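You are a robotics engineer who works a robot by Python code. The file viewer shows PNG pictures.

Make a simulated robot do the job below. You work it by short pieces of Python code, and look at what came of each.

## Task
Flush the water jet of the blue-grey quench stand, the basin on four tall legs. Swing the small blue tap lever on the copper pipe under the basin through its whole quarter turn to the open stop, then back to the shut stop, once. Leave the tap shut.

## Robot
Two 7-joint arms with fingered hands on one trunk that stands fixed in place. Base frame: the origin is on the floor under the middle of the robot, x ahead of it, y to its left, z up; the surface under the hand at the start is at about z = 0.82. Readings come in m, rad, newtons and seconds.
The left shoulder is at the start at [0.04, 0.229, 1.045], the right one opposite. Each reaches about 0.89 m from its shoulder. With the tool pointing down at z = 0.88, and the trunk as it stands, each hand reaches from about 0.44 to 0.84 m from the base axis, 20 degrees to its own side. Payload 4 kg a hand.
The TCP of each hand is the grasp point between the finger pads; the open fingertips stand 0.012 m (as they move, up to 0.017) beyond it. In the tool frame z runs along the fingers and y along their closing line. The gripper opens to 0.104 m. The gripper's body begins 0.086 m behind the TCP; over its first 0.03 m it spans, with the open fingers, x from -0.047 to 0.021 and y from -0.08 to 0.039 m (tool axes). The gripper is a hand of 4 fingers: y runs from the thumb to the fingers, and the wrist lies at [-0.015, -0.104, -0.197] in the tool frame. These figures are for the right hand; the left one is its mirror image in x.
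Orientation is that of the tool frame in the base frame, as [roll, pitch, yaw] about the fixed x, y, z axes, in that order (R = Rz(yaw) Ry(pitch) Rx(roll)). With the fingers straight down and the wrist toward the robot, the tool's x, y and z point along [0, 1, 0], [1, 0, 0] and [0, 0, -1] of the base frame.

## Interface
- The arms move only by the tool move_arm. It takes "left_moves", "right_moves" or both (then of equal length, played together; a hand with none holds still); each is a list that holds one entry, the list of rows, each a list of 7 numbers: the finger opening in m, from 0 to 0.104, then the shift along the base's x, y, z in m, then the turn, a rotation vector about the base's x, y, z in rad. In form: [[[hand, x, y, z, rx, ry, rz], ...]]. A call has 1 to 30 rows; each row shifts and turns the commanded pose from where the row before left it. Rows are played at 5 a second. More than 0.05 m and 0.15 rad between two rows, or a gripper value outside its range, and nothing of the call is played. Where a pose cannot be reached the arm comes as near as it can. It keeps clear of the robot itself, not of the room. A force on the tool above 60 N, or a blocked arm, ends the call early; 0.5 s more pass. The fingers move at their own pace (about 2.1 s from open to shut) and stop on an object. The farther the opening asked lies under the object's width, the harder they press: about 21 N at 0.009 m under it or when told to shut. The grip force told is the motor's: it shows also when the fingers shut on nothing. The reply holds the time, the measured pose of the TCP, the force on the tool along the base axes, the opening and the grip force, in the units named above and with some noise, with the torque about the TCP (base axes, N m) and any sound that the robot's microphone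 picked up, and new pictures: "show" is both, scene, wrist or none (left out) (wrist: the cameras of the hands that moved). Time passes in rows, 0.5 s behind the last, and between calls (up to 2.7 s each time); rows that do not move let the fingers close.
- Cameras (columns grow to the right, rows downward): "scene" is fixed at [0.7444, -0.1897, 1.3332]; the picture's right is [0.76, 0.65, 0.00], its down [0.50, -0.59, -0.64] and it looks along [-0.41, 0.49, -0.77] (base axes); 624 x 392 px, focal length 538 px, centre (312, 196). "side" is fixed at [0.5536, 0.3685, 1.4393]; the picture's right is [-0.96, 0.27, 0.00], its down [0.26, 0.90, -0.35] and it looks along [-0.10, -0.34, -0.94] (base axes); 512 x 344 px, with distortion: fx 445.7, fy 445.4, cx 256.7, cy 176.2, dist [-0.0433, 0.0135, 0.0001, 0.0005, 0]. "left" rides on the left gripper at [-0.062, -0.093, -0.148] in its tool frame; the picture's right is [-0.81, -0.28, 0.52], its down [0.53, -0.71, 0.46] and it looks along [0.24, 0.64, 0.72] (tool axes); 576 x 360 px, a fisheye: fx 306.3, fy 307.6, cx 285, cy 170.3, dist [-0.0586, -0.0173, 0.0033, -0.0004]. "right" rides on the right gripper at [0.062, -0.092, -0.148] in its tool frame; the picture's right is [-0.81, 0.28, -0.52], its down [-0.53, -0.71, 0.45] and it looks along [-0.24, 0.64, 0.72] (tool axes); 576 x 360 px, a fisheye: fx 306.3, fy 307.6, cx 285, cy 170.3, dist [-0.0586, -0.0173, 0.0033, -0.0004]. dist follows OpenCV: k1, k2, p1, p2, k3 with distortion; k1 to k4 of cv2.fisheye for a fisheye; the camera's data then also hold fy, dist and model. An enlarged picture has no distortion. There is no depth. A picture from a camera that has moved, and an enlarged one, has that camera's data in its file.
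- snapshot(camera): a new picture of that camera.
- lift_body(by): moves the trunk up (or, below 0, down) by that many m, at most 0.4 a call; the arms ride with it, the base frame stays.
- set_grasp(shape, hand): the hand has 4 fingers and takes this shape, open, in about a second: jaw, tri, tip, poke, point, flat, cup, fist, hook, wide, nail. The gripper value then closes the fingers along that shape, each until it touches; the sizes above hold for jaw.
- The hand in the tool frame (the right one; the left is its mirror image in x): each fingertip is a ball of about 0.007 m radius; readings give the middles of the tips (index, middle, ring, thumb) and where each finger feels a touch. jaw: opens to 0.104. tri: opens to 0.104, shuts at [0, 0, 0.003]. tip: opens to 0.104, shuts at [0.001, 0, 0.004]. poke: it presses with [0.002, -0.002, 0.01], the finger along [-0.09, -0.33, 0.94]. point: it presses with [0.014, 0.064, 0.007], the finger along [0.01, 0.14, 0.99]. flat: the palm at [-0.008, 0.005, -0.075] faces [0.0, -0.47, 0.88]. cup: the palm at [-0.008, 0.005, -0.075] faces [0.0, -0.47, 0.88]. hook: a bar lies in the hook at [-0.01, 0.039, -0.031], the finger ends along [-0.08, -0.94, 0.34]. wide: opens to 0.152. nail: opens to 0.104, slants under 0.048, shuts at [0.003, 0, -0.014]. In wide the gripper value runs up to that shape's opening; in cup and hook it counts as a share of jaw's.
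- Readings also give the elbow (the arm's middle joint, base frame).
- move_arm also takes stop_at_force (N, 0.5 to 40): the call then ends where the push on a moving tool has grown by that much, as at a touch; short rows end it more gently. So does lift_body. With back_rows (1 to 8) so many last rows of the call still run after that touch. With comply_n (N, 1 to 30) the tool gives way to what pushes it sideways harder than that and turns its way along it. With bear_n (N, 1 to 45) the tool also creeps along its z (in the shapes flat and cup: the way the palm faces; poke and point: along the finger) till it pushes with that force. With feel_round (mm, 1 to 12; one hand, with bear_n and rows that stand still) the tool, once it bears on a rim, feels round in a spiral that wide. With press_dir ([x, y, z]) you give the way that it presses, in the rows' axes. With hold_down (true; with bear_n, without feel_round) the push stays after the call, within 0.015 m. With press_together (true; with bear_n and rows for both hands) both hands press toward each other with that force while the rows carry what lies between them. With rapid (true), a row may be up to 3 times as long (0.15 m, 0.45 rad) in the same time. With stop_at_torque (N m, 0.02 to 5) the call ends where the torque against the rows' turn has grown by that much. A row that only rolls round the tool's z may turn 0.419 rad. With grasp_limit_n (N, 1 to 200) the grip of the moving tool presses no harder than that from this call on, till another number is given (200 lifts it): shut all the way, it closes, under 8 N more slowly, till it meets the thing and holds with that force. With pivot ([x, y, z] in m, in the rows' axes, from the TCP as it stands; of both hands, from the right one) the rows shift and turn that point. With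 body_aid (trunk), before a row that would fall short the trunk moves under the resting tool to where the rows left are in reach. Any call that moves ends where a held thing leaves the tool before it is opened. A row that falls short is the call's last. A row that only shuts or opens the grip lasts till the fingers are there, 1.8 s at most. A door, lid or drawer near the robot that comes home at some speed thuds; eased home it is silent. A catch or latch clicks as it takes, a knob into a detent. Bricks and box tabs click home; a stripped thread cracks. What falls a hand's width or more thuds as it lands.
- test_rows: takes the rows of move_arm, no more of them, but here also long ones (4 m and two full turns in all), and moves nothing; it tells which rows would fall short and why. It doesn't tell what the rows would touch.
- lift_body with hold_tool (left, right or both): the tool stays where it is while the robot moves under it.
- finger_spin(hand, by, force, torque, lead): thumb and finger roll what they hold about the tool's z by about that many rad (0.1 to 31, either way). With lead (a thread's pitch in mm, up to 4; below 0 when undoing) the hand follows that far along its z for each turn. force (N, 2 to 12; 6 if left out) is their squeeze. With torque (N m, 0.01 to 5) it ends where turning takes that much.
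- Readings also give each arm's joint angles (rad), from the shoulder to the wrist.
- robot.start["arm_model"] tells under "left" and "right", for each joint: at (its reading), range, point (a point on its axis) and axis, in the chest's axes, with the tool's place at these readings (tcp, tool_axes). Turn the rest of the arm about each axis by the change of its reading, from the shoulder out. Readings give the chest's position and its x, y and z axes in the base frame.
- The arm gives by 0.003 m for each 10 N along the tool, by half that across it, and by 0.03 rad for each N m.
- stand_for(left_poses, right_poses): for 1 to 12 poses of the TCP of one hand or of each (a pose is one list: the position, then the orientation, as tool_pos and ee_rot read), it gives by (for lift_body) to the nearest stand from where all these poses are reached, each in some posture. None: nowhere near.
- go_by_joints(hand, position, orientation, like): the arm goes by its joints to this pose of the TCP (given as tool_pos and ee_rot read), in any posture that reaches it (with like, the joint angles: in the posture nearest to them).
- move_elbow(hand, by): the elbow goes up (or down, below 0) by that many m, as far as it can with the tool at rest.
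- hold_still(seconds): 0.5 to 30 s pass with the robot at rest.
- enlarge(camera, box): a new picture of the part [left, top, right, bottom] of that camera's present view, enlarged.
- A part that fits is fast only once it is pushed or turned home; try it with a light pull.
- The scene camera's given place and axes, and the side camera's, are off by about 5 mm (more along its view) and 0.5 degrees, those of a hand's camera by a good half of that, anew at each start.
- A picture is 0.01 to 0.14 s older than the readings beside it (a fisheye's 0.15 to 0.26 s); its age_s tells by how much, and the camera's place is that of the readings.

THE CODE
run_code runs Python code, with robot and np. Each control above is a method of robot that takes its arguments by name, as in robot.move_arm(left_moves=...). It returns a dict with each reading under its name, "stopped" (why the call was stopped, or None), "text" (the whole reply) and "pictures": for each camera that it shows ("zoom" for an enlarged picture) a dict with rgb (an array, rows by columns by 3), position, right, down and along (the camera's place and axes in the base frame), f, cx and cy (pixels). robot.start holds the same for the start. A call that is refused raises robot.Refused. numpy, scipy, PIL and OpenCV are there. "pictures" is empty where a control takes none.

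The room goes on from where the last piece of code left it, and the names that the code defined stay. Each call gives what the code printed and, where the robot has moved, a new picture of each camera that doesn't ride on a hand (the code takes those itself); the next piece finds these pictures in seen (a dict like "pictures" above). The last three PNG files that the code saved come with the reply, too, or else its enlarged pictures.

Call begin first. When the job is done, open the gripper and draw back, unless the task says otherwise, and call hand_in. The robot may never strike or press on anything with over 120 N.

Request:
begin()

```text
The code runs in /workdir/runs/start0.
time: 0.0
left_tool_pos: [0.3698, 0.3471, 0.7758]
left_ee_rot: [-3.141, -0.003, 1.572]
left_wrist_force: [-0.3, -0.8, 0.3]
left_ft_torque: [-0.01, 0.0, -0.02]
left_gripper_width: 0.1036
left_grip_force: 0.0
left_shape: jaw
left_fingertips: [[-0.006, 0.0588, 0.003], [0.0113, 0.0591, 0.0031], [0.0288, 0.0601, -0.0001], [0.0003, -0.0595, 0.0023]]
left_joint angles: [-0.302, 0.895, 0.347, 2.527, 0.775, -1.51, 0.541]
left_elbow: [0.0082, 0.5045, 0.8398]
right_tool_pos: [0.6229, -0.0609, 0.8394]
right_ee_rot: [-3.141, -0.001, 1.571]
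right_wrist_force: [-0.3, 0.5, -0.8]
right_ft_torque: [-0.01, 0.03, 0.02]
right_gripper_width: 0.1038
right_grip_force: 0.0
right_shape: jaw
right_fingertips: [[0.0063, 0.0578, 0.0019], [-0.0104, 0.0592, 0.0039], [-0.0282, 0.0589, 0.0003], [0.0003, -0.0589, 0.0016]]
right_joint angles: [1.051, 0.284, -0.848, 1.667, 0.482, -1.714, 0.848]
right_elbow: [0.3421, -0.3029, 0.8959]
trunk travel left (down, up): [-0.25, 0.257]
chest position: [0.0131, -0.0002, 1.045]
chest axes: [[0.9999, 0.0, -0.0134], [0.0, 1.0, 0.0], [0.0134, 0.0, 0.9999]]
at 0 s; pictures: scene, side
```

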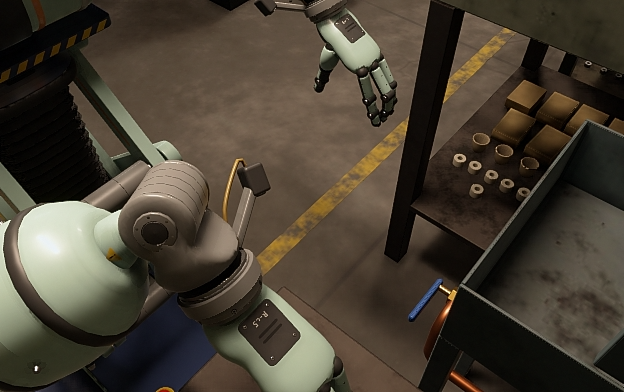

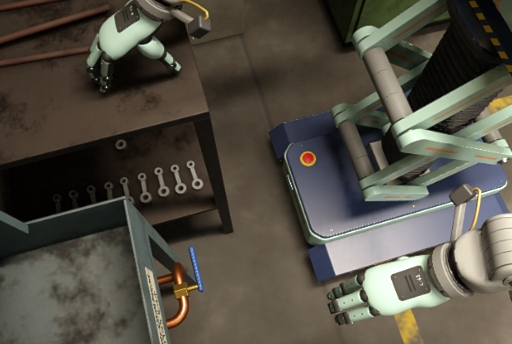

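```python
import json
from PIL import Image
print(robot.start.keys())
for k,v in robot.start['pictures'].items():
    print(k,{a:b for a,b in v.items() if a!='rgb'})
print(robot.start['arm_model'])
z1=robot.enlarge(camera='scene',box=[390,250,520,380])
z2=robot.enlarge(camera='side',box=[120,225,240,344])
print(z1['text']); print(z2['text'])
for z in (z1,z2):
    print({a:b for a,b in z['pictures']['zoom'].items() if a!='rgb'}, z['pictures']['zoom']['rgb'].shape)
Image.fromarray(z1['pictures']['zoom']['rgb']).save('z1.png')
Image.fromarray(z2['pictures']['zoom']['rgb']).save('z2.png')
l=robot.snapshot(camera='left'); r=robot.snapshot(camera='right')
Image.fromarray(np.vstack([l['pictures']['left']['rgb'],r['pictures']['right']['rgb']])).save('lr.png')
print({a:b for a,b in l['pictures']['left'].items() if a!='rgb'})
```

```text
dict_keys(['stopped', 'text', 'time', 'left_tool_pos', 'left_ee_rot', 'left_wrist_force', 'left_ft_torque', 'left_gripper_width', 'left_grip_force', 'left_shape', 'left_fingertips', 'left_joint angles', 'left_elbow', 'right_tool_pos', 'right_ee_rot', 'right_wrist_force', 'right_ft_torque', 'right_gripper_width', 'right_grip_force', 'right_shape', 'right_fingertips', 'right_joint angles', 'right_elbow', 'trunk travel left (down, up)', 'chest position', 'chest axes', 'pictures', 'arm_model'])
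scene {'position': array([ 0.7444, -0.1897,  1.3332]), 'right': array([0.7632, 0.6462, 0.    ]), 'down': array([ 0.4983, -0.5884, -0.6368]), 'along': array([-0.4115,  0.4859, -0.7711]), 'f': 538.5, 'cx': 312.0, 'cy': 196.0, 'age_s': 0.041}
right {'position': array([5.302e-01, 3.000e-04, 9.885e-01]), 'right': array([ 0.2768, -0.8105,  0.5161]), 'down': array([-0.7131, -0.5332, -0.455 ]), 'along': array([ 0.6441, -0.2421, -0.7257]), 'f': 306.3, 'cx': 285.0, 'cy': 170.3, 'fy': 307.6, 'dist': array([-0.0586, -0.0173,  0.0033, -0.0004]), 'model': 'fisheye', 'age_s': 0.251}
left {'position': array([0.2789, 0.2829, 0.9247]), 'right': array([-0.2762, -0.809 , -0.5188]), 'down': array([-0.7148,  0.5338, -0.4518]), 'along': array([ 0.6425,  0.2461, -0.7257]), 'f': 306.3, 'cx': 285.0, 'cy': 170.3, 'fy': 307.6, 'dist': array([-0.0586, -0.0173,  0.0033, -0.0004]), 'model': 'fisheye', 'age_s': 0.211}
side {'position': array([0.5536, 0.3685, 1.4393]), 'right': array([-0.9619,  0.2735,  0.    ]), 'down': array([ 0.2561,  0.9007, -0.3509]), 'along': array([-0.096 , -0.3375, -0.9364]), 'f': 445.7, 'cx': 256.7, 'cy': 176.2, 'fy': 445.4, 'dist': array([-0.0433,  0.0135,  0.0001,  0.0005,  0.    ]), 'model': 'radial', 'age_s': 0.018}
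{'left': {'at': [-0.30194, 0.895, 0.34802, 2.52689, 0.7751, -1.50988, 0.5407], 'range': [[-1.15192, 2.96706], [-0.40143, 2.56563], [-2.56563, 2.56563], [0.03491, 2.51327], [-2.86234, 2.86234], [-2.00713, 2.00713], [-3.00197, 3.00197]], 'point': [[0.026, 0.1579, 0.0007], [0.026, 0.2289, 0.0007], [0.0076, 0.3095, -0.0613], [-0.0056, 0.5042, -0.2062], [0.0871, 0.4712, -0.1683], [0.2391, 0.3609, -0.0648], [0.2733, 0.361, -0.1078]], 'axis': [[0.0, -1.0, 0.0], [0.9587, 0.0, -0.2845], [0.1779, -0.7803, 0.5996], [0.1183, -0.5879, -0.8002], [-0.7087, 0.5144, -0.4828], [-0.4022, -0.8568, -0.3226], [-0.6216, -0.0031, 0.7833]], 'slides': [False, False, False, False, False, False, False], 'tcp': [0.3485, 0.3466, -0.2594], 'tool_axes': [[-0.0012, 1.0, 0.003], [0.9997, 0.0011, 0.0251], [0.025, 0.003, -0.9997]]}, 'right': {'at': [1.05121, 0.28484, -0.84771, 1.66679, 0.48154, -1.71479, 0.8491], 'range': [[-1.15192, 2.96706], [-0.40143, 2.56563], [-2.56563, 2.56563], [0.03491, 2.51327], [-2.86234, 2.86234], [-2.00713, 2.00713], [-3.00197, 3.00197]], 'point': [[0.026, -0.158, 0.0007], [0.026, -0.2289, 0.0007], [0.1127, -0.258, -0.0474], [0.3305, -0.3038, -0.1451], [0.4, -0.2352, -0.1054], [0.4906, -0.0758, 0.0059], [0.5249, -0.0758, -0.0371]], 'axis': [[0.0, -1.0, 0.0], [-0.4849, 0.0, -0.8746], [0.8394, -0.2809, -0.4654], [0.2009, -0.6351, 0.7458], [0.4223, 0.7431, 0.519], [0.5874, -0.6605, 0.4677], [0.6226, -0.0003, -0.7825]], 'slides': [False, False, False, False, False, False, False], 'tcp': [0.6002, -0.0609, -0.1885], 'tool_axes': [[0.0, 1.0, -0.0004], [0.9997, 0.0, 0.0263], [0.0263, -0.0004, -0.9997]]}}
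3.02 times; it has an f, cx and cy of its own
2.86 times; it has an f, cx and cy of its own
{'position': array([ 0.7444, -0.1897,  1.3332]), 'right': array([0.7632, 0.6462, 0.    ]), 'down': array([ 0.4983, -0.5884, -0.6368]), 'along': array([-0.4115,  0.4859, -0.7711]), 'f': 1623.8, 'cx': -119.2, 'cy': -162.8, 'age_s': 0.041} (392, 624, 3)
{'position': array([0.5536, 0.3685, 1.4393]), 'right': array([-0.9619,  0.2735,  0.    ]), 'down': array([ 0.2561,  0.9007, -0.3509]), 'along': array([-0.096 , -0.3375, -0.9364]), 'f': 1276.1, 'cx': 477.5, 'cy': -139.9, 'age_s': 0.018} (346, 512, 3)
{'position': array([0.2789, 0.2829, 0.9247]), 'right': array([-0.2762, -0.809 , -0.5188]), 'down': array([-0.7148,  0.5338, -0.4518]), 'along': array([ 0.6425,  0.2461, -0.7257]), 'f': 306.3, 'cx': 285.0, 'cy': 170.3, 'fy': 307.6, 'dist': array([-0.0586, -0.0173,  0.0033, -0.0004]), 'model': 'fisheye', 'age_s': 0.211}
at 0 s; pictures: z1.png, z2.png, lr.png
```

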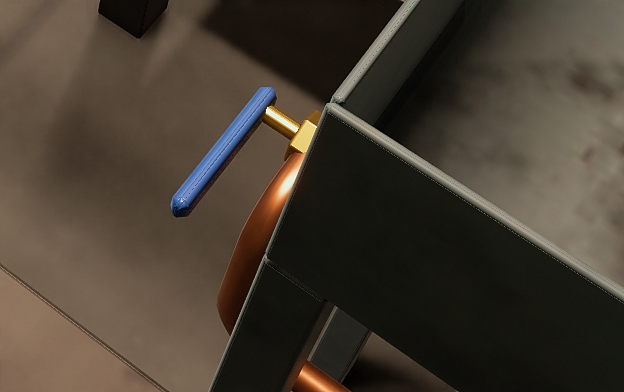

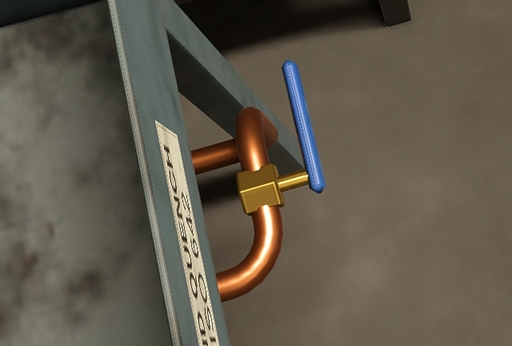

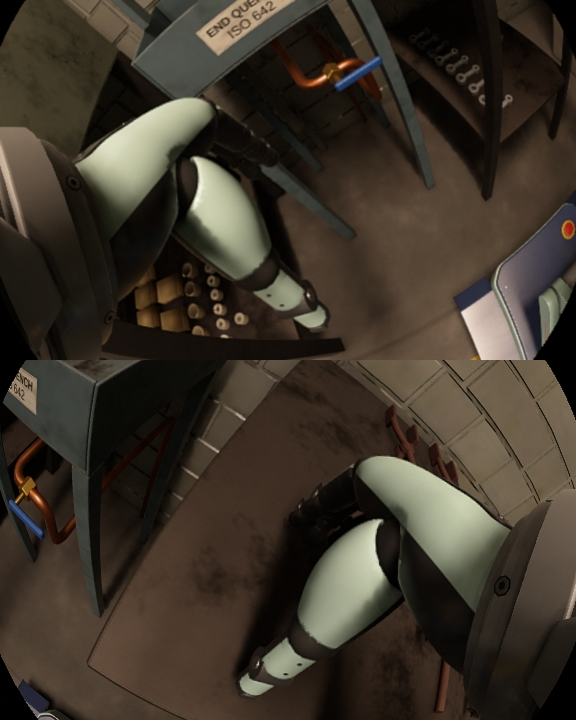

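```python
zl=robot.enlarge(camera='left',box=[290,30,410,120])
zr=robot.enlarge(camera='right',box=[0,90,110,200])
zs=robot.enlarge(camera='side',box=[155,235,225,315])
for z,n in ((zl,'zl'),(zr,'zr'),(zs,'zs')):
    print({a:b for a,b in z['pictures']['zoom'].items() if a!='rgb'}, z['pictures']['zoom']['rgb'].shape)
    Image.fromarray(z['pictures']['zoom']['rgb']).save(n+'.png')
```

```text
{'position': array([0.2789, 0.2829, 0.9247]), 'right': array([-0.2762, -0.809 , -0.5188]), 'down': array([-0.7148,  0.5338, -0.4518]), 'along': array([ 0.6425,  0.2461, -0.7257]), 'f': 1231.1, 'cx': -20.5, 'cy': 722.8, 'age_s': 0.211} (576, 576, 3)
{'position': array([5.302e-01, 3.000e-04, 9.885e-01]), 'right': array([ 0.2768, -0.8105,  0.5161]), 'down': array([-0.7131, -0.5332, -0.455 ]), 'along': array([ 0.6441, -0.2421, -0.7257]), 'f': 560.7, 'cx': 947.6, 'cy': 374.5, 'age_s': 0.251} (576, 576, 3)
{'position': array([0.5536, 0.3685, 1.4393]), 'right': array([-0.9619,  0.2735,  0.    ]), 'down': array([ 0.2561,  0.9007, -0.3509]), 'along': array([-0.096 , -0.3375, -0.9364]), 'f': 1902.9, 'cx': 542.2, 'cy': -251.4, 'age_s': 0.018} (346, 512, 3)
at 0 s; pictures: zl.png, zr.png, zs.png
```

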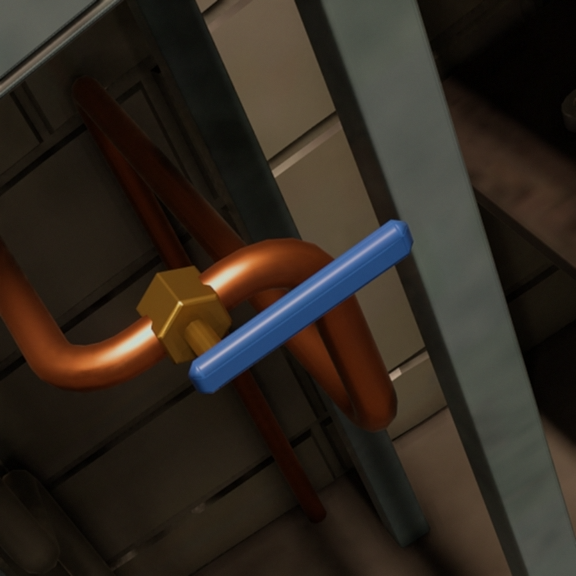

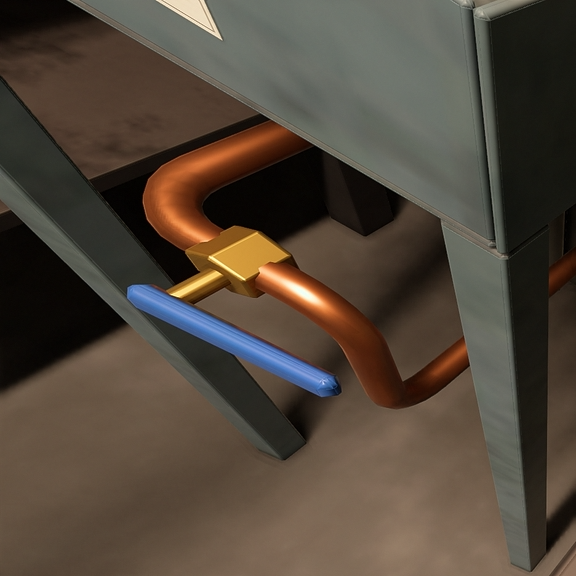

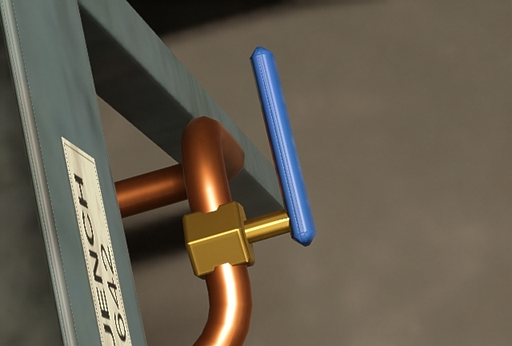

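```python
import cv2
from scipy.spatial.transform import Rotation as Rot
np.set_printoptions(precision=4,suppress=True)
def ray(p,u,v):
    x=(u-p['cx'])/p['f']; y=(v-p['cy'])/p.get('fy',p['f'])
    m=p.get('model')
    if m=='fisheye':
        K=np.array([[p['f'],0,p['cx']],[0,p['fy'],p['cy']],[0,0,1]])
        x,y=cv2.fisheye.undistortPoints(np.array([[[u,v]]],float),K,np.array(p['dist'],float))[0,0]
    elif m=='radial':
        K=np.array([[p['f'],0,p['cx']],[0,p['fy'],p['cy']],[0,0,1]])
        x,y=cv2.undistortPoints(np.array([[[u,v]]],float),K,np.array(p['dist'],float))[0,0]
    d=x*p['right']+y*p['down']+p['along']
    return np.array(p['position']),d/np.linalg.norm(d)
def tri(obs):
    A=np.zeros((3,3));b=np.zeros(3);rs=[ray(*o) for o in obs]
    for o,d in rs:
        M=np.eye(3)-np.outer(d,d);A+=M;b+=M@o
    X=np.linalg.solve(A,b)
    return X,np.array([np.linalg.norm(np.cross(X-o,d)) for o,d in rs])
def proj(p,X):
    X=np.atleast_2d(X)-p['position']
    c=np.stack([X@p['right'],X@p['down'],X@p['along']],1)
    m=p.get('model')
    if m=='fisheye':
        r=np.hypot(c[:,0],c[:,1]);th=np.arctan2(r,c[:,2]);k=p['dist']
        td=th*(1+k[0]*th**2+k[1]*th**4+k[2]*th**6+k[3]*th**8)
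        return np.stack([p['cx']+p['f']*td*c[:,0]/r,p['cy']+p['fy']*td*c[:,1]/r],1)
    x=c[:,0]/c[:,2];y=c[:,1]/c[:,2]
    if m=='radial':
        k=p['dist'];r2=x*x+y*y;s=1+k[0]*r2+k[1]*r2**2;x=x*s;y=y*s
    return np.stack([p['cx']+p['f']*x,p['cy']+p.get('fy',p['f'])*y],1)
Z1=z1['pictures']['zoom'];Z2=z2['pictures']['zoom'];ZL=zl['pictures']['zoom'];ZR=zr['pictures']['zoom'];ZS=zs['pictures']['zoom']
print('tip',tri([(Z1,178,211),(ZL,408,231),(ZR,337,388),(ZS,260,49)]))
print('heel',tri([(Z1,270,90),(ZL,195,381),(ZR,130,292),(ZS,305,244)]))
print('stem top',tri([(Z1,268,113),(ZR,176,295),(ZS,290,222)]))
print('stem base',tri([(Z1,297,131),(ZL,197,329),(ZR,221,277),(ZS,246,231)]))
print('body',tri([(ZL,185,313),(ZR,241,260),(ZS,218,240)]))
S=robot.start['pictures']
print('basin top corner',tri([(Z1,332,102),(S['side'],128,198),(ZR,480,10)]))
print('basin bottom corner',tri([(Z1,266,259),(ZR,497,250)]))
```

```text
tip (array([0.6237, 0.1762, 0.6224]), array([0.0028, 0.0035, 0.002 , 0.0025]))
heel (array([0.6222, 0.2613, 0.6242]), array([0.0032, 0.0028, 0.0033, 0.0036]))
stem top (array([0.6278, 0.2492, 0.6241]), array([0.0029, 0.0029, 0.0016]))
stem base (array([0.6453, 0.2495, 0.6237]), array([0.003 , 0.0033, 0.0017, 0.0031]))
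body (array([0.6573, 0.251 , 0.6253]), array([0.0018, 0.0024, 0.0036]))
basin top corner (array([0.6779, 0.133 , 0.8405]), array([0.0016, 0.002 , 0.0023]))
basin bottom corner (array([0.6783, 0.132 , 0.7214]), array([0.0035, 0.0035]))
at 0 s; pictures: none, as the robot has not moved
```

```python
def onz(p,u,v,z):
    o,d=ray(p,u,v);return o+d*(z-o[2])/d[2]
print('left table leg foot',onz(S['scene'],395,258,0))
print('bench corner',onz(S['side'],208,111,0.82),onz(S['scene'],283,288,0.82),onz(S['right'],88,303,0.82))
print('base front', onz(S['side'],285,150,0.25),onz(S['side'],312,240,0.25))
P=np.array([0.623,0.251,0.624])
def pose(th,R0,r=0.055):
    Rx=Rot.from_rotvec([th,0,0])
    return P+Rx.apply([0,-r,0]), Rx*R0
RB=Rot.from_matrix(np.array([[0,1,0],[0,0,1],[1,0,0]]).T)
RA=Rot.from_matrix(np.array([[0,-1,0],[0,0,-1],[1,0,0]]).T)
for n,R0 in (('B',RB),('A',RA)):
    for ths in ([0],[0,0.8,1.6],[0,-0.8,-1.6],[-1.6,-.8,0,.8,1.6]):
        ps=[list(pose(t,R0)[0])+list(pose(t,R0)[1].as_euler('xyz')) for t in ths]
        try:
            print(n,ths,robot.stand_for(left_poses=[[float(x) for x in p] for p in ps])['text'])
        except Exception as e: print(n,ths,e)
```

```text
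left table leg foot [0.371  0.6278 0.    ]
bench corner [0.5338 0.0189 0.82  ] [0.5301 0.0148 0.82  ] [0.5283 0.0183 0.82  ]
base front [ 0.33   -0.1161  0.25  ] [0.3381 0.1584 0.25  ]
B [0] by: -0.2
B [0, 0.8, 1.6] by: -0.2
B [0, -0.8, -1.6] by: -0.2
B [-1.6, -0.8, 0, 0.8, 1.6] by: -0.2
A [0] by: 0.0
A [0, 0.8, 1.6] by: -0.1
A [0, -0.8, -1.6] by: 0.0
A [-1.6, -0.8, 0, 0.8, 1.6] by: -0.1
at 0 s; pictures: scene, side
```

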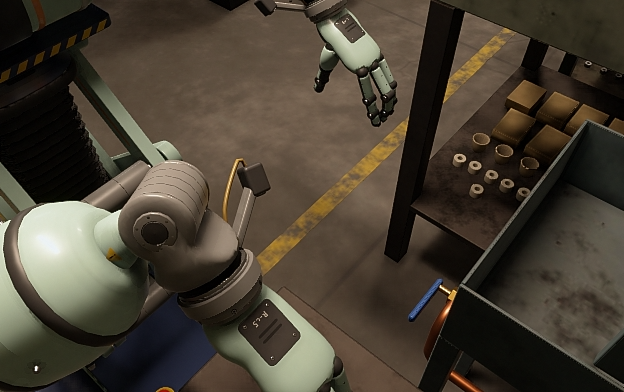

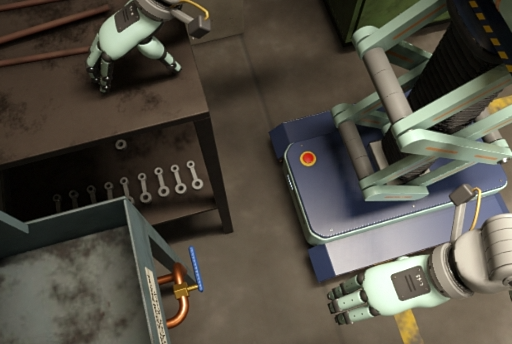

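```python
from scipy.optimize import least_squares
AM=robot.start['arm_model']
def fk(q,side='left',chest=(0.0131,0,1.045),cax=np.eye(3)):
    m=AM[side];R=np.eye(3);t=np.zeros(3);pts=[]
    for i in range(7):
        p=np.array(m['point'][i]);a=np.array(m['axis'][i]);a=a/np.linalg.norm(a)
        pts.append(R@p+t)
        Ri=Rot.from_rotvec(a*(q[i]-m['at'][i])).as_matrix()
        t=R@(p-Ri@p)+t;R=R@Ri
    tcp=R@np.array(m['tcp'])+t;Rt=R@np.array(m['tool_axes']).T
    c=np.array(chest)
    return cax@tcp+c,cax@Rt,np.array(pts)@cax.T+c
cax=np.array(robot.start['chest axes']).T
print(fk(robot.start['left_joint angles'],cax=cax))
lo,hi=np.array(AM['left']['range']).T
def ik(p,R,q0,cz):
    def f(q):
        a,b,_=fk(q,chest=(0.0131,0,cz),cax=cax)
        return np.r_[(a-p)*10,Rot.from_matrix(b@R.as_matrix().T).as_rotvec()*2,0.02*(q-q0),0.02*((q-(lo+hi)/2)/((hi-lo)/2))**5]
    s=least_squares(f,np.clip(q0,lo+.02,hi-.02),bounds=(lo+.01,hi-.01))
    return s.x,np.linalg.norm(s.fun[:6])
rng=np.random.default_rng(0)
for n,R0 in (('A',RA),('B',RB)):
  for cz in (0.92,0.83):
    sols=[]
    for k in range(12):
        q,e=ik(*pose(0,R0),rng.uniform(lo,hi)*0.7,cz)
        if e<0.01: sols.append(q)
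    print(n,cz)
    for q in sols[:6]:
        out=[]
        for sg in (1,-1):
            qq=q.copy();em=0;mm=9
            for t in np.linspace(0,1.65,8)[1:]:
                qq,e=ik(*pose(sg*t,R0),qq,cz);em=max(em,e);mm=min(mm,np.min(np.minimum(qq-lo,hi-qq)))
            out.append((round(em,3),round(mm,2)))
        print('  ',q.round(2),fk(q,chest=(0.0131,0,cz),cax=cax)[2][3].round(2),out)
```

```text
(array([0.3579, 0.3463, 0.7807]), array([[-0.0008,  0.9999,  0.0108],
       [ 1.    ,  0.0007,  0.0028],
       [ 0.0028,  0.0109, -0.9999]]), array([[0.0391, 0.1579, 1.0454],
       [0.0391, 0.2289, 1.0454],
       [0.0199, 0.3095, 0.9836],
       [0.0047, 0.5042, 0.8389],
       [0.0979, 0.4711, 0.8755],
       [0.2513, 0.3607, 0.9768],
       [0.2849, 0.3608, 0.9333]]))
A 0.92
   [ 0.29  0.26 -0.37  1.9  -0.02 -1.22 -2.69] [0.16 0.31 0.61] [(np.float64(0.0), np.float64(0.27)), (np.float64(0.001), np.float64(0.4))]
   [ 0.57  0.63 -0.86  1.9   0.1  -1.2  -2.17] [0.21 0.41 0.68] [(np.float64(0.0), np.float64(0.27)), (np.float64(0.001), np.float64(0.57))]
   [ 1.02  0.78 -1.46  1.9   0.19 -1.14 -1.73] [0.27 0.45 0.78] [(np.float64(0.0), np.float64(0.22)), (np.float64(0.0), np.float64(0.57))]
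   [ 0.76  0.72 -1.11  1.9   0.15 -1.17 -1.97] [0.24 0.44 0.73] [(np.float64(0.0), np.float64(0.24)), (np.float64(0.0), np.float64(0.57))]
   [ 0.21 -0.3   0.1   1.9  -0.17 -1.16  2.93] [0.14 0.13 0.6 ] [(np.float64(0.134), np.float64(0.01)), (np.float64(0.39), np.float64(0.01))]
A 0.83
   [ 0.78  0.69 -0.9   2.02 -2.85  1.37  0.99] [0.25 0.43 0.64] [(np.float64(0.032), np.float64(0.01)), (np.float64(0.001), np.float64(0.15))]
   [ 0.36 -0.35  0.11  2.02 -0.24 -1.41  2.89] [0.18 0.11 0.54] [(np.float64(0.0), np.float64(0.11)), (np.float64(0.595), np.float64(0.01))]
   [ 0.36 -0.36  0.12  2.02 -0.24 -1.41  2.88] [0.18 0.11 0.54] [(np.float64(0.0), np.float64(0.11)), (np.float64(0.595), np.float64(0.01))]
   [ 0.65  0.59 -0.72  2.02  0.23 -1.41 -2.3 ] [0.24 0.41 0.61] [(np.float64(0.0), np.float64(0.15)), (np.float64(0.0), np.float64(0.46))]
   [ 0.36 -0.31  0.08  2.02 -0.22 -1.42  2.94] [0.18 0.13 0.53] [(np.float64(0.0), np.float64(0.1)), (np.float64(0.595), np.float64(0.01))]
   [ 0.78  0.69 -0.9   2.02 -2.85  1.38  0.99] [0.25 0.43 0.64] [(np.float64(0.032), np.float64(0.01)), (np.float64(0.001), np.float64(0.15))]
B 0.92
   [ 0.68  0.6  -1.42  1.33 -1.59 -1.4   2.41] [0.23 0.4  0.69] [(np.float64(0.0), np.float64(0.68)), (np.float64(0.0), np.float64(0.19))]
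   [ 0.14 -0.11  0.1   1.33 -0.21  0.76  0.1 ] [0.12 0.19 0.59] [(np.float64(0.0), np.float64(0.39)), (np.float64(0.0), np.float64(0.21))]
   [ 0.19 -0.31  0.38  1.33 -0.66  0.85  0.37] [0.13 0.14 0.6 ] [(np.float64(0.0), np.float64(0.24)), (np.float64(0.0), np.float64(0.14))]
   [ 0.15 -0.21  0.23  1.33 -0.43  0.79  0.24] [0.12 0.16 0.59] [(np.float64(0.0), np.float64(0.31)), (np.float64(0.0), np.float64(0.18))]
   [ 0.28  0.39 -0.66  1.33 -2.18 -0.98  2.55] [0.15 0.34 0.61] [(np.float64(0.0), np.float64(0.57)), (np.float64(0.0), np.float64(0.25))]
   [ 0.46  0.53 -1.03  1.33 -1.85 -1.19  2.44] [0.19 0.38 0.65] [(np.float64(0.0), np.float64(0.66)), (np.float64(0.0), np.float64(0.22))]
B 0.83
   [ 0.15  0.19 -0.26  1.63  0.65  0.54 -0.53] [0.12 0.29 0.5 ] [(np.float64(0.0), np.float64(0.71)), (np.float64(0.0), np.float64(0.31))]
   [ 0.6   0.69 -1.15  1.64 -1.58 -1.18  2.21] [0.21 0.43 0.6 ] [(np.float64(0.0), np.float64(0.77)), (np.float64(0.0), np.float64(0.47))]
   [ 0.27  0.44 -0.57  1.63  1.14  0.78 -0.83] [0.15 0.36 0.53] [(np.float64(0.0), np.float64(0.77)), (np.float64(0.0), np.float64(0.42))]
   [ 0.16 -0.31  0.28  1.63 -0.77  0.58  0.54] [0.12 0.13 0.51] [(np.float64(0.0), np.float64(0.25)), (np.float64(0.001), np.float64(0.05))]
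   [ 0.19  0.32 -0.4   1.63  0.92  0.64 -0.71] [0.13 0.33 0.51] [(np.float64(0.0), np.float64(0.77)), (np.float64(0.0), np.float64(0.38))]
   [ 0.12  0.01 -0.07  1.63  0.14  0.47 -0.15] [0.11 0.23 0.49] [(np.float64(0.0), np.float64(0.54)), (np.float64(0.0), np.float64(0.18))]
at 0 s; pictures: none, as the robot has not moved
```

```python
def brief(r,side='left'):
    print('t',r['time'],'stop',r['stopped'],'pos',r[side+'_tool_pos'],'rot',r[side+'_ee_rot'],'F',r[side+'_wrist_force'],'T',r[side+'_ft_torque'],'w',r[side+'_gripper_width'],'g',r[side+'_grip_force'])
r=robot.move_arm(right_moves=[[[0.104,0,0,0.02,0,0,0]]*9]);brief(r,'right')
r=robot.lift_body(by=-0.12);print(r['text'])
q0=np.array(r['left_joint angles']);cz=r['chest position'][2]
pre=np.array([0.53,0.196,0.624])
q1,e=ik(pre,RA,np.array([0.57,0.63,-0.86,1.9,0.1,-1.2,-2.17]),cz);print(q1,e)
for s in np.linspace(0,1,9):
    p,R,pts=fk(q0+(q1-q0)*s,chest=(0.0131,0,cz),cax=cax)
    print(round(s,2),'tcp',p.round(2),'cam',(p+R@[-0.062,-0.093,-0.148]).round(2),'fing',(p+R@[0,0.07,0]).round(2),'thumb',(p+R@[0,-0.07,0]).round(2),'elb',pts[3].round(2),'wr',pts[5].round(2))
```

```text
t 3.0 stop None pos [0.622, -0.0611, 1.02] rot [-3.139, 0.0, 1.571] F [0.1, 0.1, 0.9] T [0.01, -0.02, -0.01] w 0.1038 g 0.0
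time: 5.0
left_tool_pos: [0.3704, 0.3477, 0.6569]
left_ee_rot: [-3.139, -0.003, 1.572]
left_wrist_force: [0.8, 0.0, 0.7]
left_ft_torque: [-0.02, 0.0, 0.02]
left_gripper_width: 0.1036
left_grip_force: 0.0
left_shape: jaw
left_fingertips: [[-0.006, 0.0588, 0.003], [0.0113, 0.0591, 0.0031], [0.0288, 0.0601, -0.0001], [0.0003, -0.0595, 0.0023]]
left_joint angles: [-0.293, 0.901, 0.34, 2.524, 0.775, -1.511, 0.545]
left_elbow: [0.008, 0.5043, 0.7226]
right_tool_pos: [0.621, -0.0618, 0.901]
right_ee_rot: [-3.141, -0.001, 1.571]
right_wrist_force: [0.5, 0.0, 0.9]
right_ft_torque: [0.01, -0.01, 0.01]
right_gripper_width: 0.1038
right_grip_force: 0.1
right_shape: jaw
right_fingertips: [[0.0063, 0.0578, 0.0019], [-0.0104, 0.0592, 0.0039], [-0.0282, 0.0589, 0.0003], [0.0003, -0.0589, 0.0016]]
right_joint angles: [1.459, 0.244, -0.834, 1.525, 0.75, -1.904, 0.845]
right_elbow: [0.379, -0.288, 0.9059]
trunk travel left (down, up): [-0.13, 0.377]
chest position: [0.0126, 0.0003, 0.9238]
chest axes: [[0.9999, 0.0, -0.0132], [0.0, 1.0, 0.0001], [0.0132, -0.0001, 0.9999]]
[ 0.4085  0.7466 -0.8894  2.1943 -0.0119 -1.3156 -2.0485] 0.00011691447456580842
0.0 tcp [0.36 0.35 0.66] cam [0.27 0.28 0.81] fing [0.43 0.35 0.66] thumb [0.29 0.35 0.66] elb [0.01 0.51 0.72] wr [0.25 0.36 0.86]
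0.12 tcp [0.38 0.34 0.64] cam [0.26 0.28 0.77] fing [0.44 0.33 0.64] thumb [0.31 0.36 0.64] elb [0.02 0.5  0.71] wr [0.27 0.35 0.84]
0.25 tcp [0.4  0.34 0.63] cam [0.26 0.28 0.74] fing [0.46 0.3  0.62] thumb [0.34 0.38 0.63] elb [0.04 0.49 0.7 ] wr [0.29 0.33 0.82]
0.38 tcp [0.42 0.33 0.62] cam [0.27 0.29 0.72] fing [0.47 0.28 0.6 ] thumb [0.37 0.38 0.63] elb [0.06 0.48 0.69] wr [0.3  0.31 0.8 ]
0.5 tcp [0.45 0.32 0.61] cam [0.28 0.3  0.7 ] fing [0.48 0.26 0.59] thumb [0.41 0.37 0.64] elb [0.08 0.48 0.69] wr [0.31 0.28 0.79]
0.62 tcp [0.47 0.3  0.61] cam [0.3  0.3  0.69] fing [0.49 0.25 0.57] thumb [0.45 0.35 0.66] elb [0.1  0.47 0.68] wr [0.32 0.26 0.77]
0.75 tcp [0.5  0.27 0.62] cam [0.33 0.3  0.69] fing [0.5  0.23 0.56] thumb [0.49 0.31 0.67] elb [0.12 0.46 0.68] wr [0.33 0.23 0.76]
0.88 tcp [0.52 0.24 0.62] cam [0.36 0.28 0.7 ] fing [0.52 0.21 0.55] thumb [0.52 0.26 0.69] elb [0.14 0.45 0.68] wr [0.33 0.21 0.74]
1.0 tcp [0.53 0.2  0.62] cam [0.38 0.26 0.72] fing [0.53 0.2  0.55] thumb [0.53 0.2  0.69] elb [0.16 0.45 0.69] wr [0.33 0.18 0.73]
at 5 s; pictures: scene, side
```

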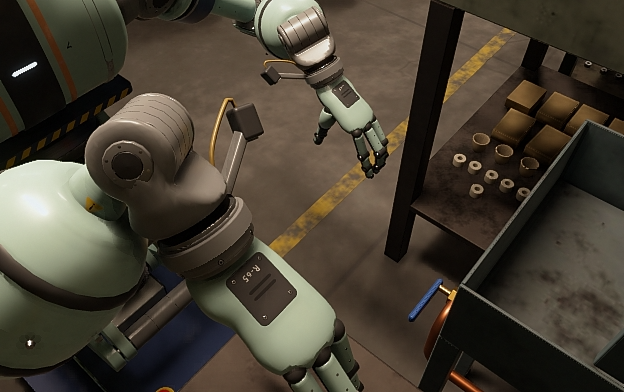

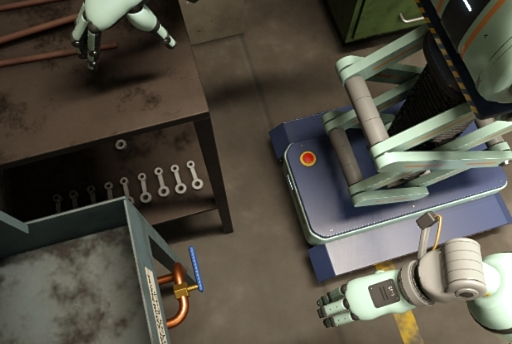

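```python
eul=RA.as_euler('xyz');print(eul, (Rot.from_euler('xyz',eul).as_matrix()).round(3))
r=robot.go_by_joints(hand='left',position=[0.53,0.196,0.624],orientation=[float(x) for x in eul],like=[float(x) for x in q1])
print(r['text'])
l=robot.snapshot(camera='left');L=l['pictures']['left']
print({a:b for a,b in L.items() if a!='rgb'})
Image.fromarray(L['rgb']).resize((1152,720),Image.LANCZOS).save('l.png')
print(proj(L,np.array([[0.6237,0.1762,0.6224],[0.6222,0.2613,0.6242]])))
```

```text
[-1.5708  0.     -1.5708] [[ 0.  0.  1.]
 [-1.  0.  0.]
 [ 0. -1.  0.]]
time: 9.5
left_tool_pos: [0.5306, 0.1968, 0.6234]
left_ee_rot: [-1.571, 0.001, -1.569]
left_wrist_force: [0.3, 0.6, -1.6]
left_ft_torque: [0.0, 0.04, 0.0]
left_gripper_width: 0.1037
left_grip_force: 0.0
left_shape: jaw
left_fingertips: [[-0.006, 0.0588, 0.003], [0.0113, 0.0591, 0.0031], [0.0288, 0.0601, -0.0001], [0.0003, -0.0595, 0.0023]]
left_joint angles: [0.421, 0.771, -0.922, 2.232, -0.031, -1.337, -2.012]
left_elbow: [0.164, 0.4535, 0.6916]
right_tool_pos: [0.6219, -0.0614, 0.8995]
right_ee_rot: [-3.139, -0.001, 1.571]
right_wrist_force: [0.9, 0.3, -0.4]
right_ft_torque: [-0.01, -0.01, -0.03]
right_gripper_width: 0.1038
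right_grip_force: 0.1
right_shape: jaw
right_fingertips: [[0.0063, 0.0578, 0.0019], [-0.0104, 0.0592, 0.0039], [-0.0282, 0.0589, 0.0003], [0.0003, -0.0589, 0.0016]]
right_joint angles: [1.459, 0.244, -0.834, 1.527, 0.75, -1.904, 0.845]
right_elbow: [0.3789, -0.2923, 0.908]
trunk travel left (down, up): [-0.13, 0.377]
chest position: [0.0121, -0.0002, 0.9242]
chest axes: [[0.9999, 0.0, -0.0136], [0.0, 1.0, 0.0], [0.0136, 0.0, 0.9999]]
{'position': array([0.3809, 0.256 , 0.7169]), 'right': array([0.515 , 0.8115, 0.276 ]), 'down': array([ 0.4576, -0.5326,  0.712 ]), 'along': array([ 0.7248, -0.2403, -0.6457]), 'f': 306.3, 'cx': 285.0, 'cy': 170.3, 'fy': 307.6, 'dist': array([-0.0586, -0.0173,  0.0033, -0.0004]), 'model': 'fisheye', 'age_s': 0.189}
[[323.9451 269.0101]
 [409.5701 220.8249]]
at 9 s; pictures: scene, side, l.png
```

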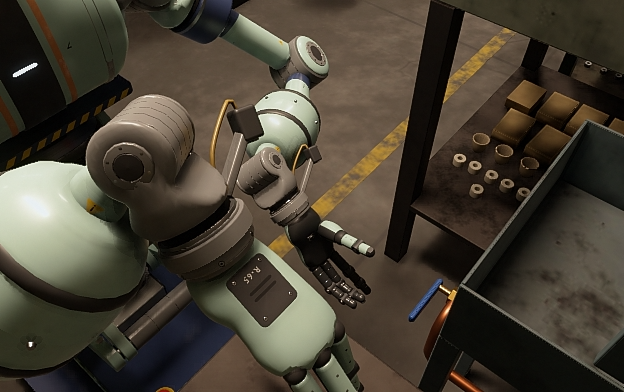

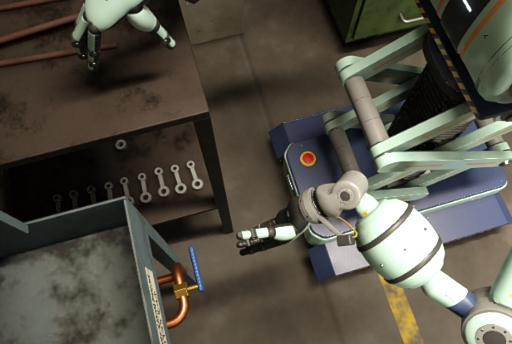

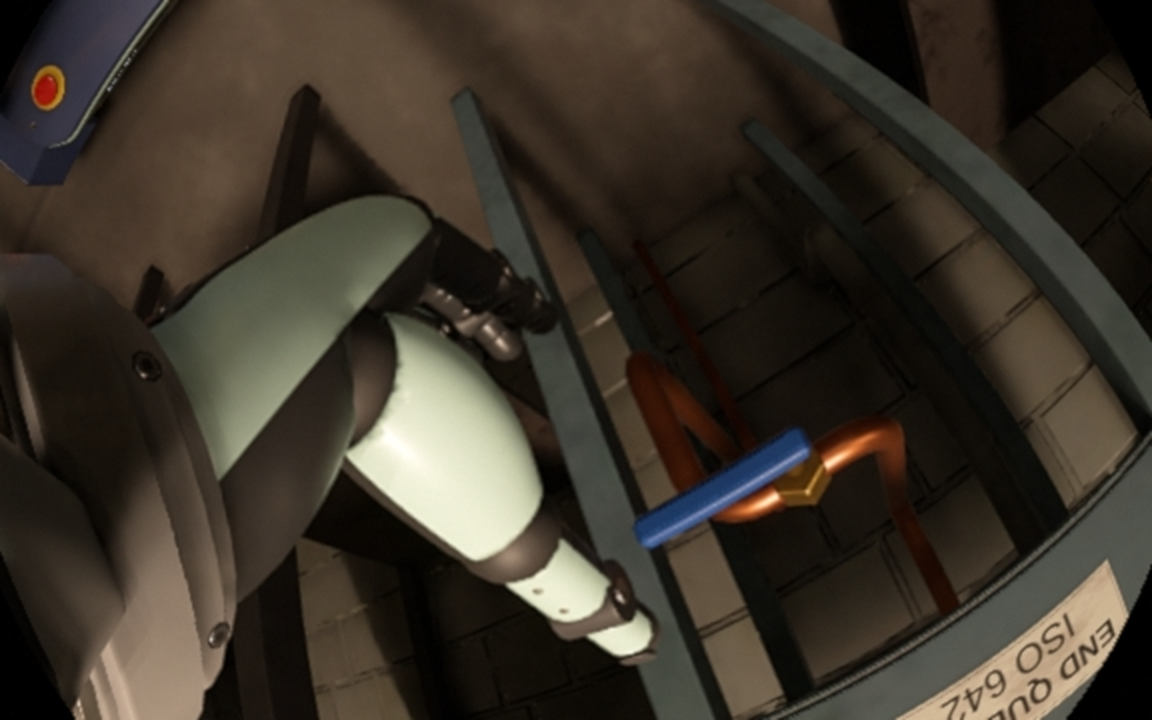

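```python
state={'r':r}
def cur(r): return np.array(r['left_tool_pos']),Rot.from_euler('xyz',r['left_ee_rot'])
def zoom_at(cam,pic,X,half,name):
    u,v=proj(pic,X)[0]
    z=robot.enlarge(camera=cam,box=[int(u-half),int(v-half),int(u+half),int(v+half)])['pictures']['zoom']
    Image.fromarray(z['rgb']).save(name+'.png');return z
mid=np.array([0.623,0.22,0.624])
A1=zoom_at('left',L,mid,65,'a1')
r=robot.move_arm(left_moves=[[[0.104,0.01,-0.02,-0.015,0,0,0]]*4]);brief(r)
robot.hold_still(seconds=0.5)
L2=robot.snapshot(camera='left')['pictures']['left']
A2=zoom_at('left',L2,mid,75,'a2')
r=robot.move_arm(left_moves=[[[0.104,0,0.02,0.015,0,0,0]]*4]);brief(r)
robot.hold_still(seconds=0.5)
L3=robot.snapshot(camera='left')['pictures']['left']
A3=zoom_at('left',L3,mid,75,'a3')
```

```text
t 10.6 stop None pos [0.5705, 0.1143, 0.5636] rot [-1.569, 0.003, -1.565] F [0.4, -0.4, -0.3] T [0.04, 0.0, -0.02] w 0.1037 g 0.1
t 12.5 stop None pos [0.5699, 0.1957, 0.6251] rot [-1.571, 0.0, -1.571] F [-0.7, 0.5, 0.3] T [-0.05, 0.03, 0.01] w 0.1037 g 0.0
at 13 s; pictures: scene, side, a1.png, a2.png, a3.png
```

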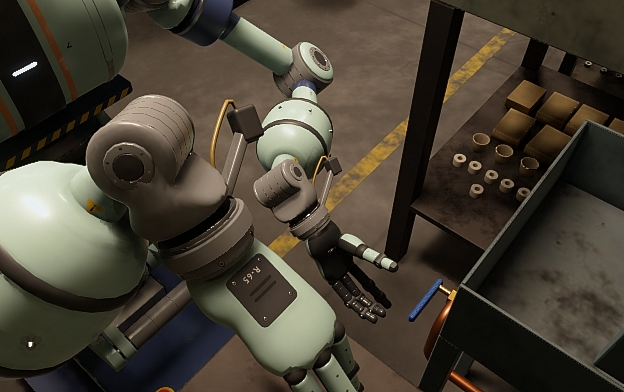

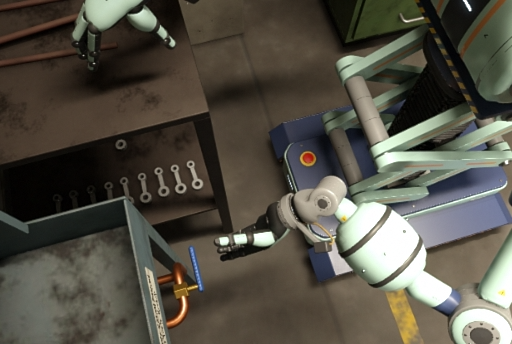

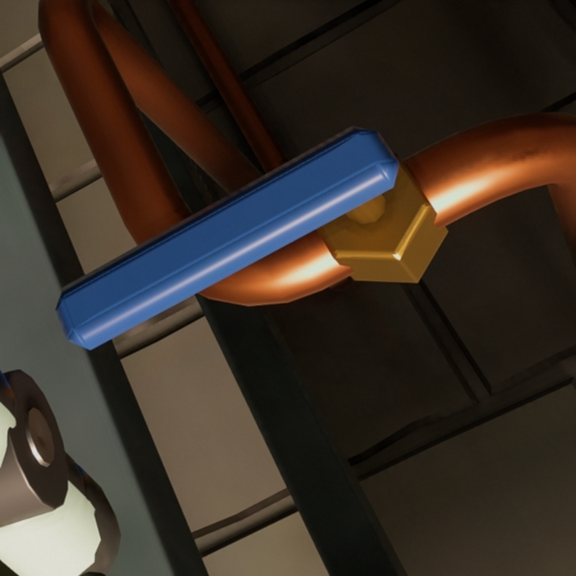

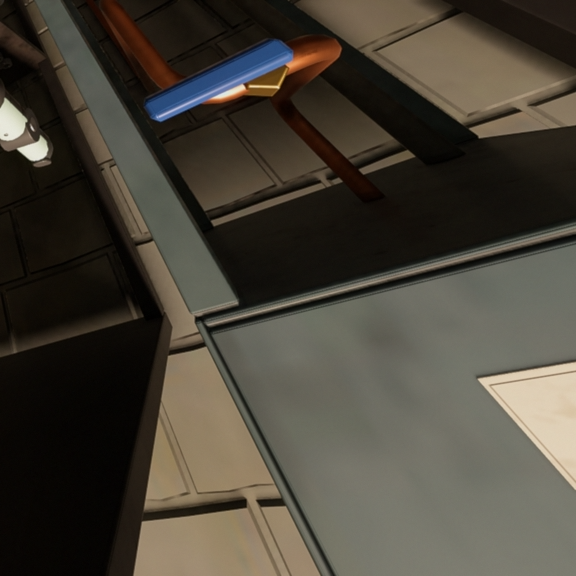

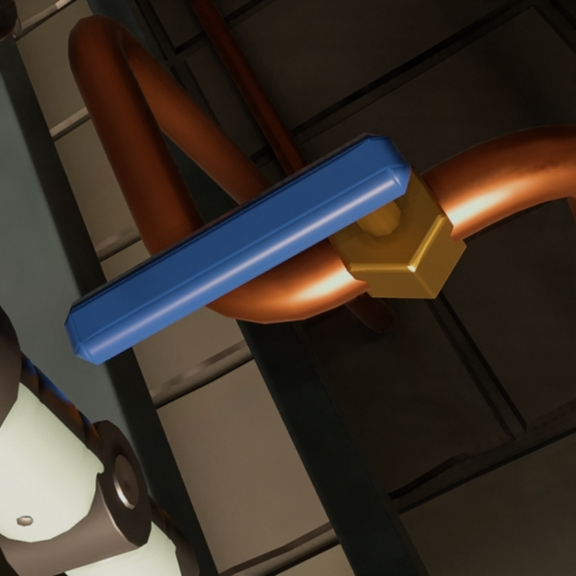

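```python
print('tip',tri([(A1,73,320),(A2,153,111),(A3,82,338),(ZL,408,231)]))
print('heel',tri([(A1,380,157),(A2,287,50),(A3,392,162),(ZL,195,381)]))
print('tip all',tri([(A1,73,320),(A2,153,111),(A3,82,338),(ZL,408,231),(Z1,178,211),(ZR,337,388),(ZS,260,49)]))
print('heel all',tri([(A1,380,157),(A2,287,50),(A3,392,162),(ZL,195,381),(Z1,270,90),(ZR,130,292),(ZS,305,244)]))
print('hex top vertex',tri([(A1,397,257),(A3,412,268),(ZL,181,301),(A2,277,86)]))
print('hex top vertex',tri([(A1,397,257),(A3,412,268),(ZL,181,301),(A2,277,86),(ZS,239,230)]))
print('stem base',tri([(A1,365,205),(A3,378,216),(ZL,197,329)]))
# check fixed cameras against the hand's known tips
r=robot.hold_still(seconds=0.5);p,R=cur(r)
tips=p+R.apply(np.array(r['left_fingertips']));print(tips)
ims=[]
for cam,h in (('side',45),('scene',60)):
    z=zoom_at(cam,S[cam],np.array([0.6,0.21,0.63]),h,'tmp')
    im=z['rgb'].copy()
    for u,v in proj(z,tips): cv2.circle(im,(int(u),int(v)),3,(255,0,0),-1)
    Image.fromarray(im).save('chk_'+cam+'.png')
```

```text
tip (array([0.6278, 0.175 , 0.619 ]), array([0.0021, 0.0002, 0.0016, 0.0034]))
heel (array([0.6296, 0.2581, 0.6185]), array([0.0031, 0.001 , 0.0027, 0.0054]))
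tip all (array([0.6237, 0.1757, 0.6209]), array([0.0019, 0.0013, 0.0008, 0.0042, 0.002 , 0.0025, 0.0025]))
heel all (array([0.6225, 0.2588, 0.6224]), array([0.0041, 0.0036, 0.0034, 0.0055, 0.0014, 0.0056, 0.0032]))
hex top vertex (array([0.6563, 0.248 , 0.6306]), array([0.0023, 0.002 , 0.0039, 0.0004]))
hex top vertex (array([0.6511, 0.2478, 0.6324]), array([0.002 , 0.0017, 0.0048, 0.0014, 0.0015]))
stem base (array([0.6582, 0.2476, 0.6147]), array([0.002 , 0.0022, 0.0041]))
[[0.5728 0.2015 0.566 ]
 [0.5729 0.1842 0.5657]
 [0.5698 0.1667 0.5646]
 [0.5721 0.195  0.6843]]
at 13 s; pictures: scene, side, chk_side.png, tmp.png, chk_scene.png
```

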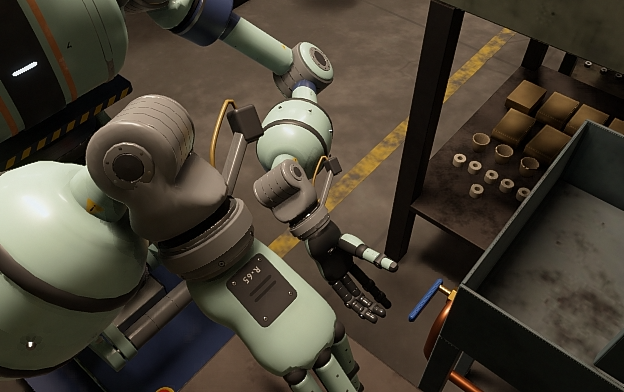

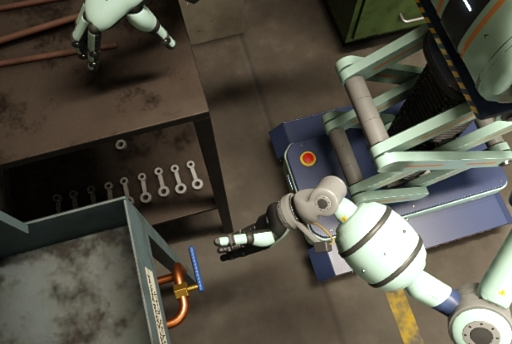

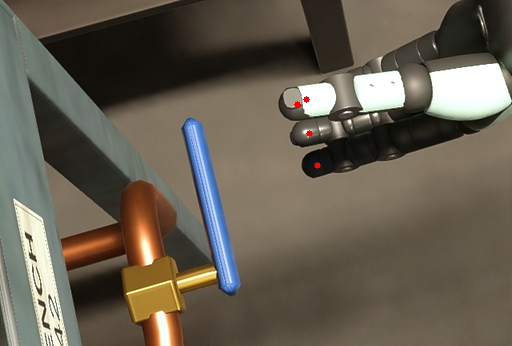

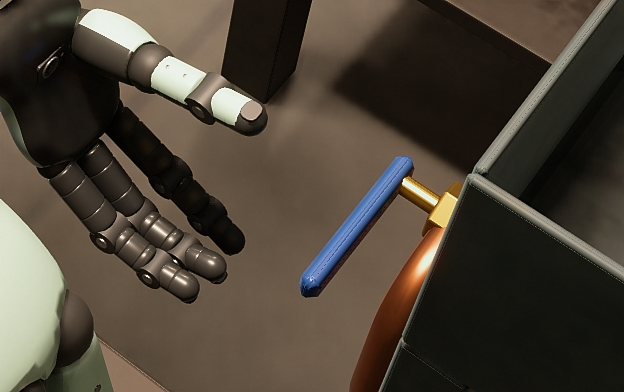

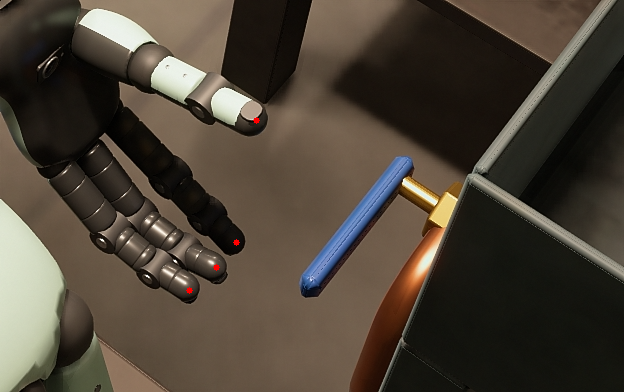

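```python
Cs=zoom_at('side',S['side'],np.array([0.6,0.21,0.63]),45,'tmp')
Cc=zoom_at('scene',S['scene'],np.array([0.6,0.21,0.63]),60,'tmp')
import os; os.remove('tmp.png')
print('tip',tri([(Cs,194,121),(Cc,313,290.5)]))
print('heel',tri([(Cs,235,294),(Cc,408,160.5)]))
print('stem',tri([(Cs,221,276),(Cc,407,184.5)]))
print('stem base',tri([(Cs,183,283),(Cc,441,205.5)]))
```

```text
tip (array([0.6242, 0.1752, 0.6219]), array([0.0004, 0.0004]))
heel (array([0.6226, 0.2596, 0.6217]), array([0.0011, 0.0011]))
stem (array([0.628 , 0.2497, 0.6192]), array([0.0004, 0.0004]))
stem base (array([0.6458, 0.2484, 0.6221]), array([0.0002, 0.0002]))
at 13 s; pictures: 038_zoom.png, 039_zoom.png
```

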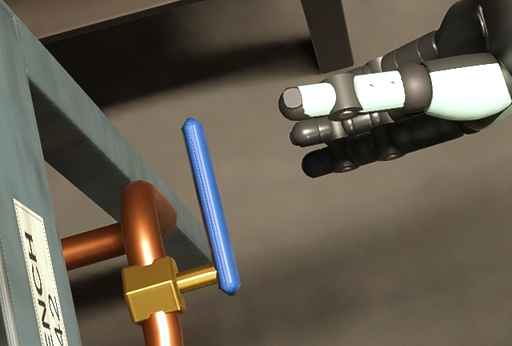

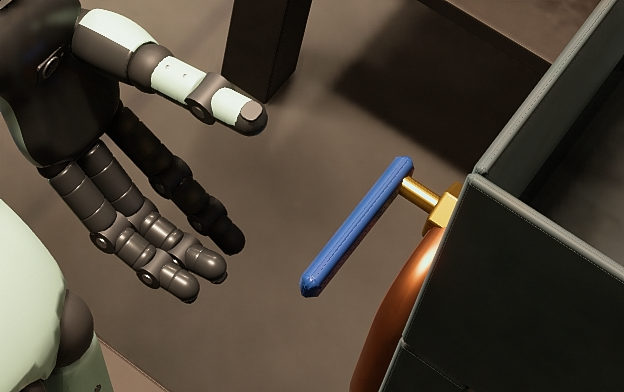

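```python
P=np.array([0.6235,0.2495,0.622])
r=robot.set_grasp(shape='tri',hand='left');print(r['left_fingertips'])
r=robot.move_arm(left_moves=[[[0.045,0,0,0,0,0,0]]]);brief(r);print(r['left_fingertips'])
r=robot.hold_still(seconds=1);p,R=cur(r);print(r['left_fingertips'])
tgt=np.array([0.595,P[1]-0.054,P[2]])
d=(tgt-p)/3;w=(RA*R.inv()).as_rotvec()/3
r=robot.move_arm(left_moves=[[[0.045,*map(float,d),*map(float,w)]]*3],stop_at_force=5);brief(r)
r=robot.hold_still(seconds=0.5);brief(r);p,R=cur(r);print(p+R.apply(np.array(r['left_fingertips'])))
def looks(tag=''):
    X=np.array([0.62,0.225,0.622])
    a=zoom_at('side',S['side'],X,50,'v_side');b=zoom_at('scene',S['scene'],X,70,'v_scene')
    l=robot.snapshot(camera='left')['pictures']['left']
    Image.fromarray(l['rgb']).resize((1152,720),Image.LANCZOS).save('v_left.png')
    return a,b,l
v=looks()
```

```text
[[-0.0088, 0.058, 0.0028], [0.0089, 0.059, 0.0034], [0.0251, -0.0077, -0.0509], [0.0003, -0.0595, 0.0023]]
t 16.3 stop None pos [0.5699, 0.1954, 0.6249] rot [-1.571, 0.001, -1.569] F [0.0, 0.2, -0.7] T [0.01, -0.03, -0.01] w 0.0445 g 0.0
[[-0.009, 0.0291, 0.0045], [0.0098, 0.0305, 0.0042], [0.0261, -0.0067, -0.0544], [-0.0002, -0.0303, 0.003]]
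[[-0.009, 0.0291, 0.0045], [0.0098, 0.0305, 0.0042], [0.0257, -0.007, -0.0554], [0.0007, -0.0301, 0.0031]]
t 18.7 stop None pos [0.5948, 0.1964, 0.6209] rot [-1.571, 0.003, -1.568] F [0.5, 0.3, -0.2] T [0.03, 0.01, -0.04] w 0.0446 g 0.0
t 19.2 stop None pos [0.5946, 0.1963, 0.6209] rot [-1.571, 0.001, -1.568] F [0.4, 0.2, 0.1] T [0.06, -0.02, -0.01] w 0.0446 g 0.0
[[0.5991 0.2053 0.5918]
 [0.5988 0.1865 0.5904]
 [0.5393 0.1704 0.6279]
 [0.5977 0.1956 0.651 ]]
at 19 s; pictures: scene, side, v_side.png, v_scene.png, v_left.png
```

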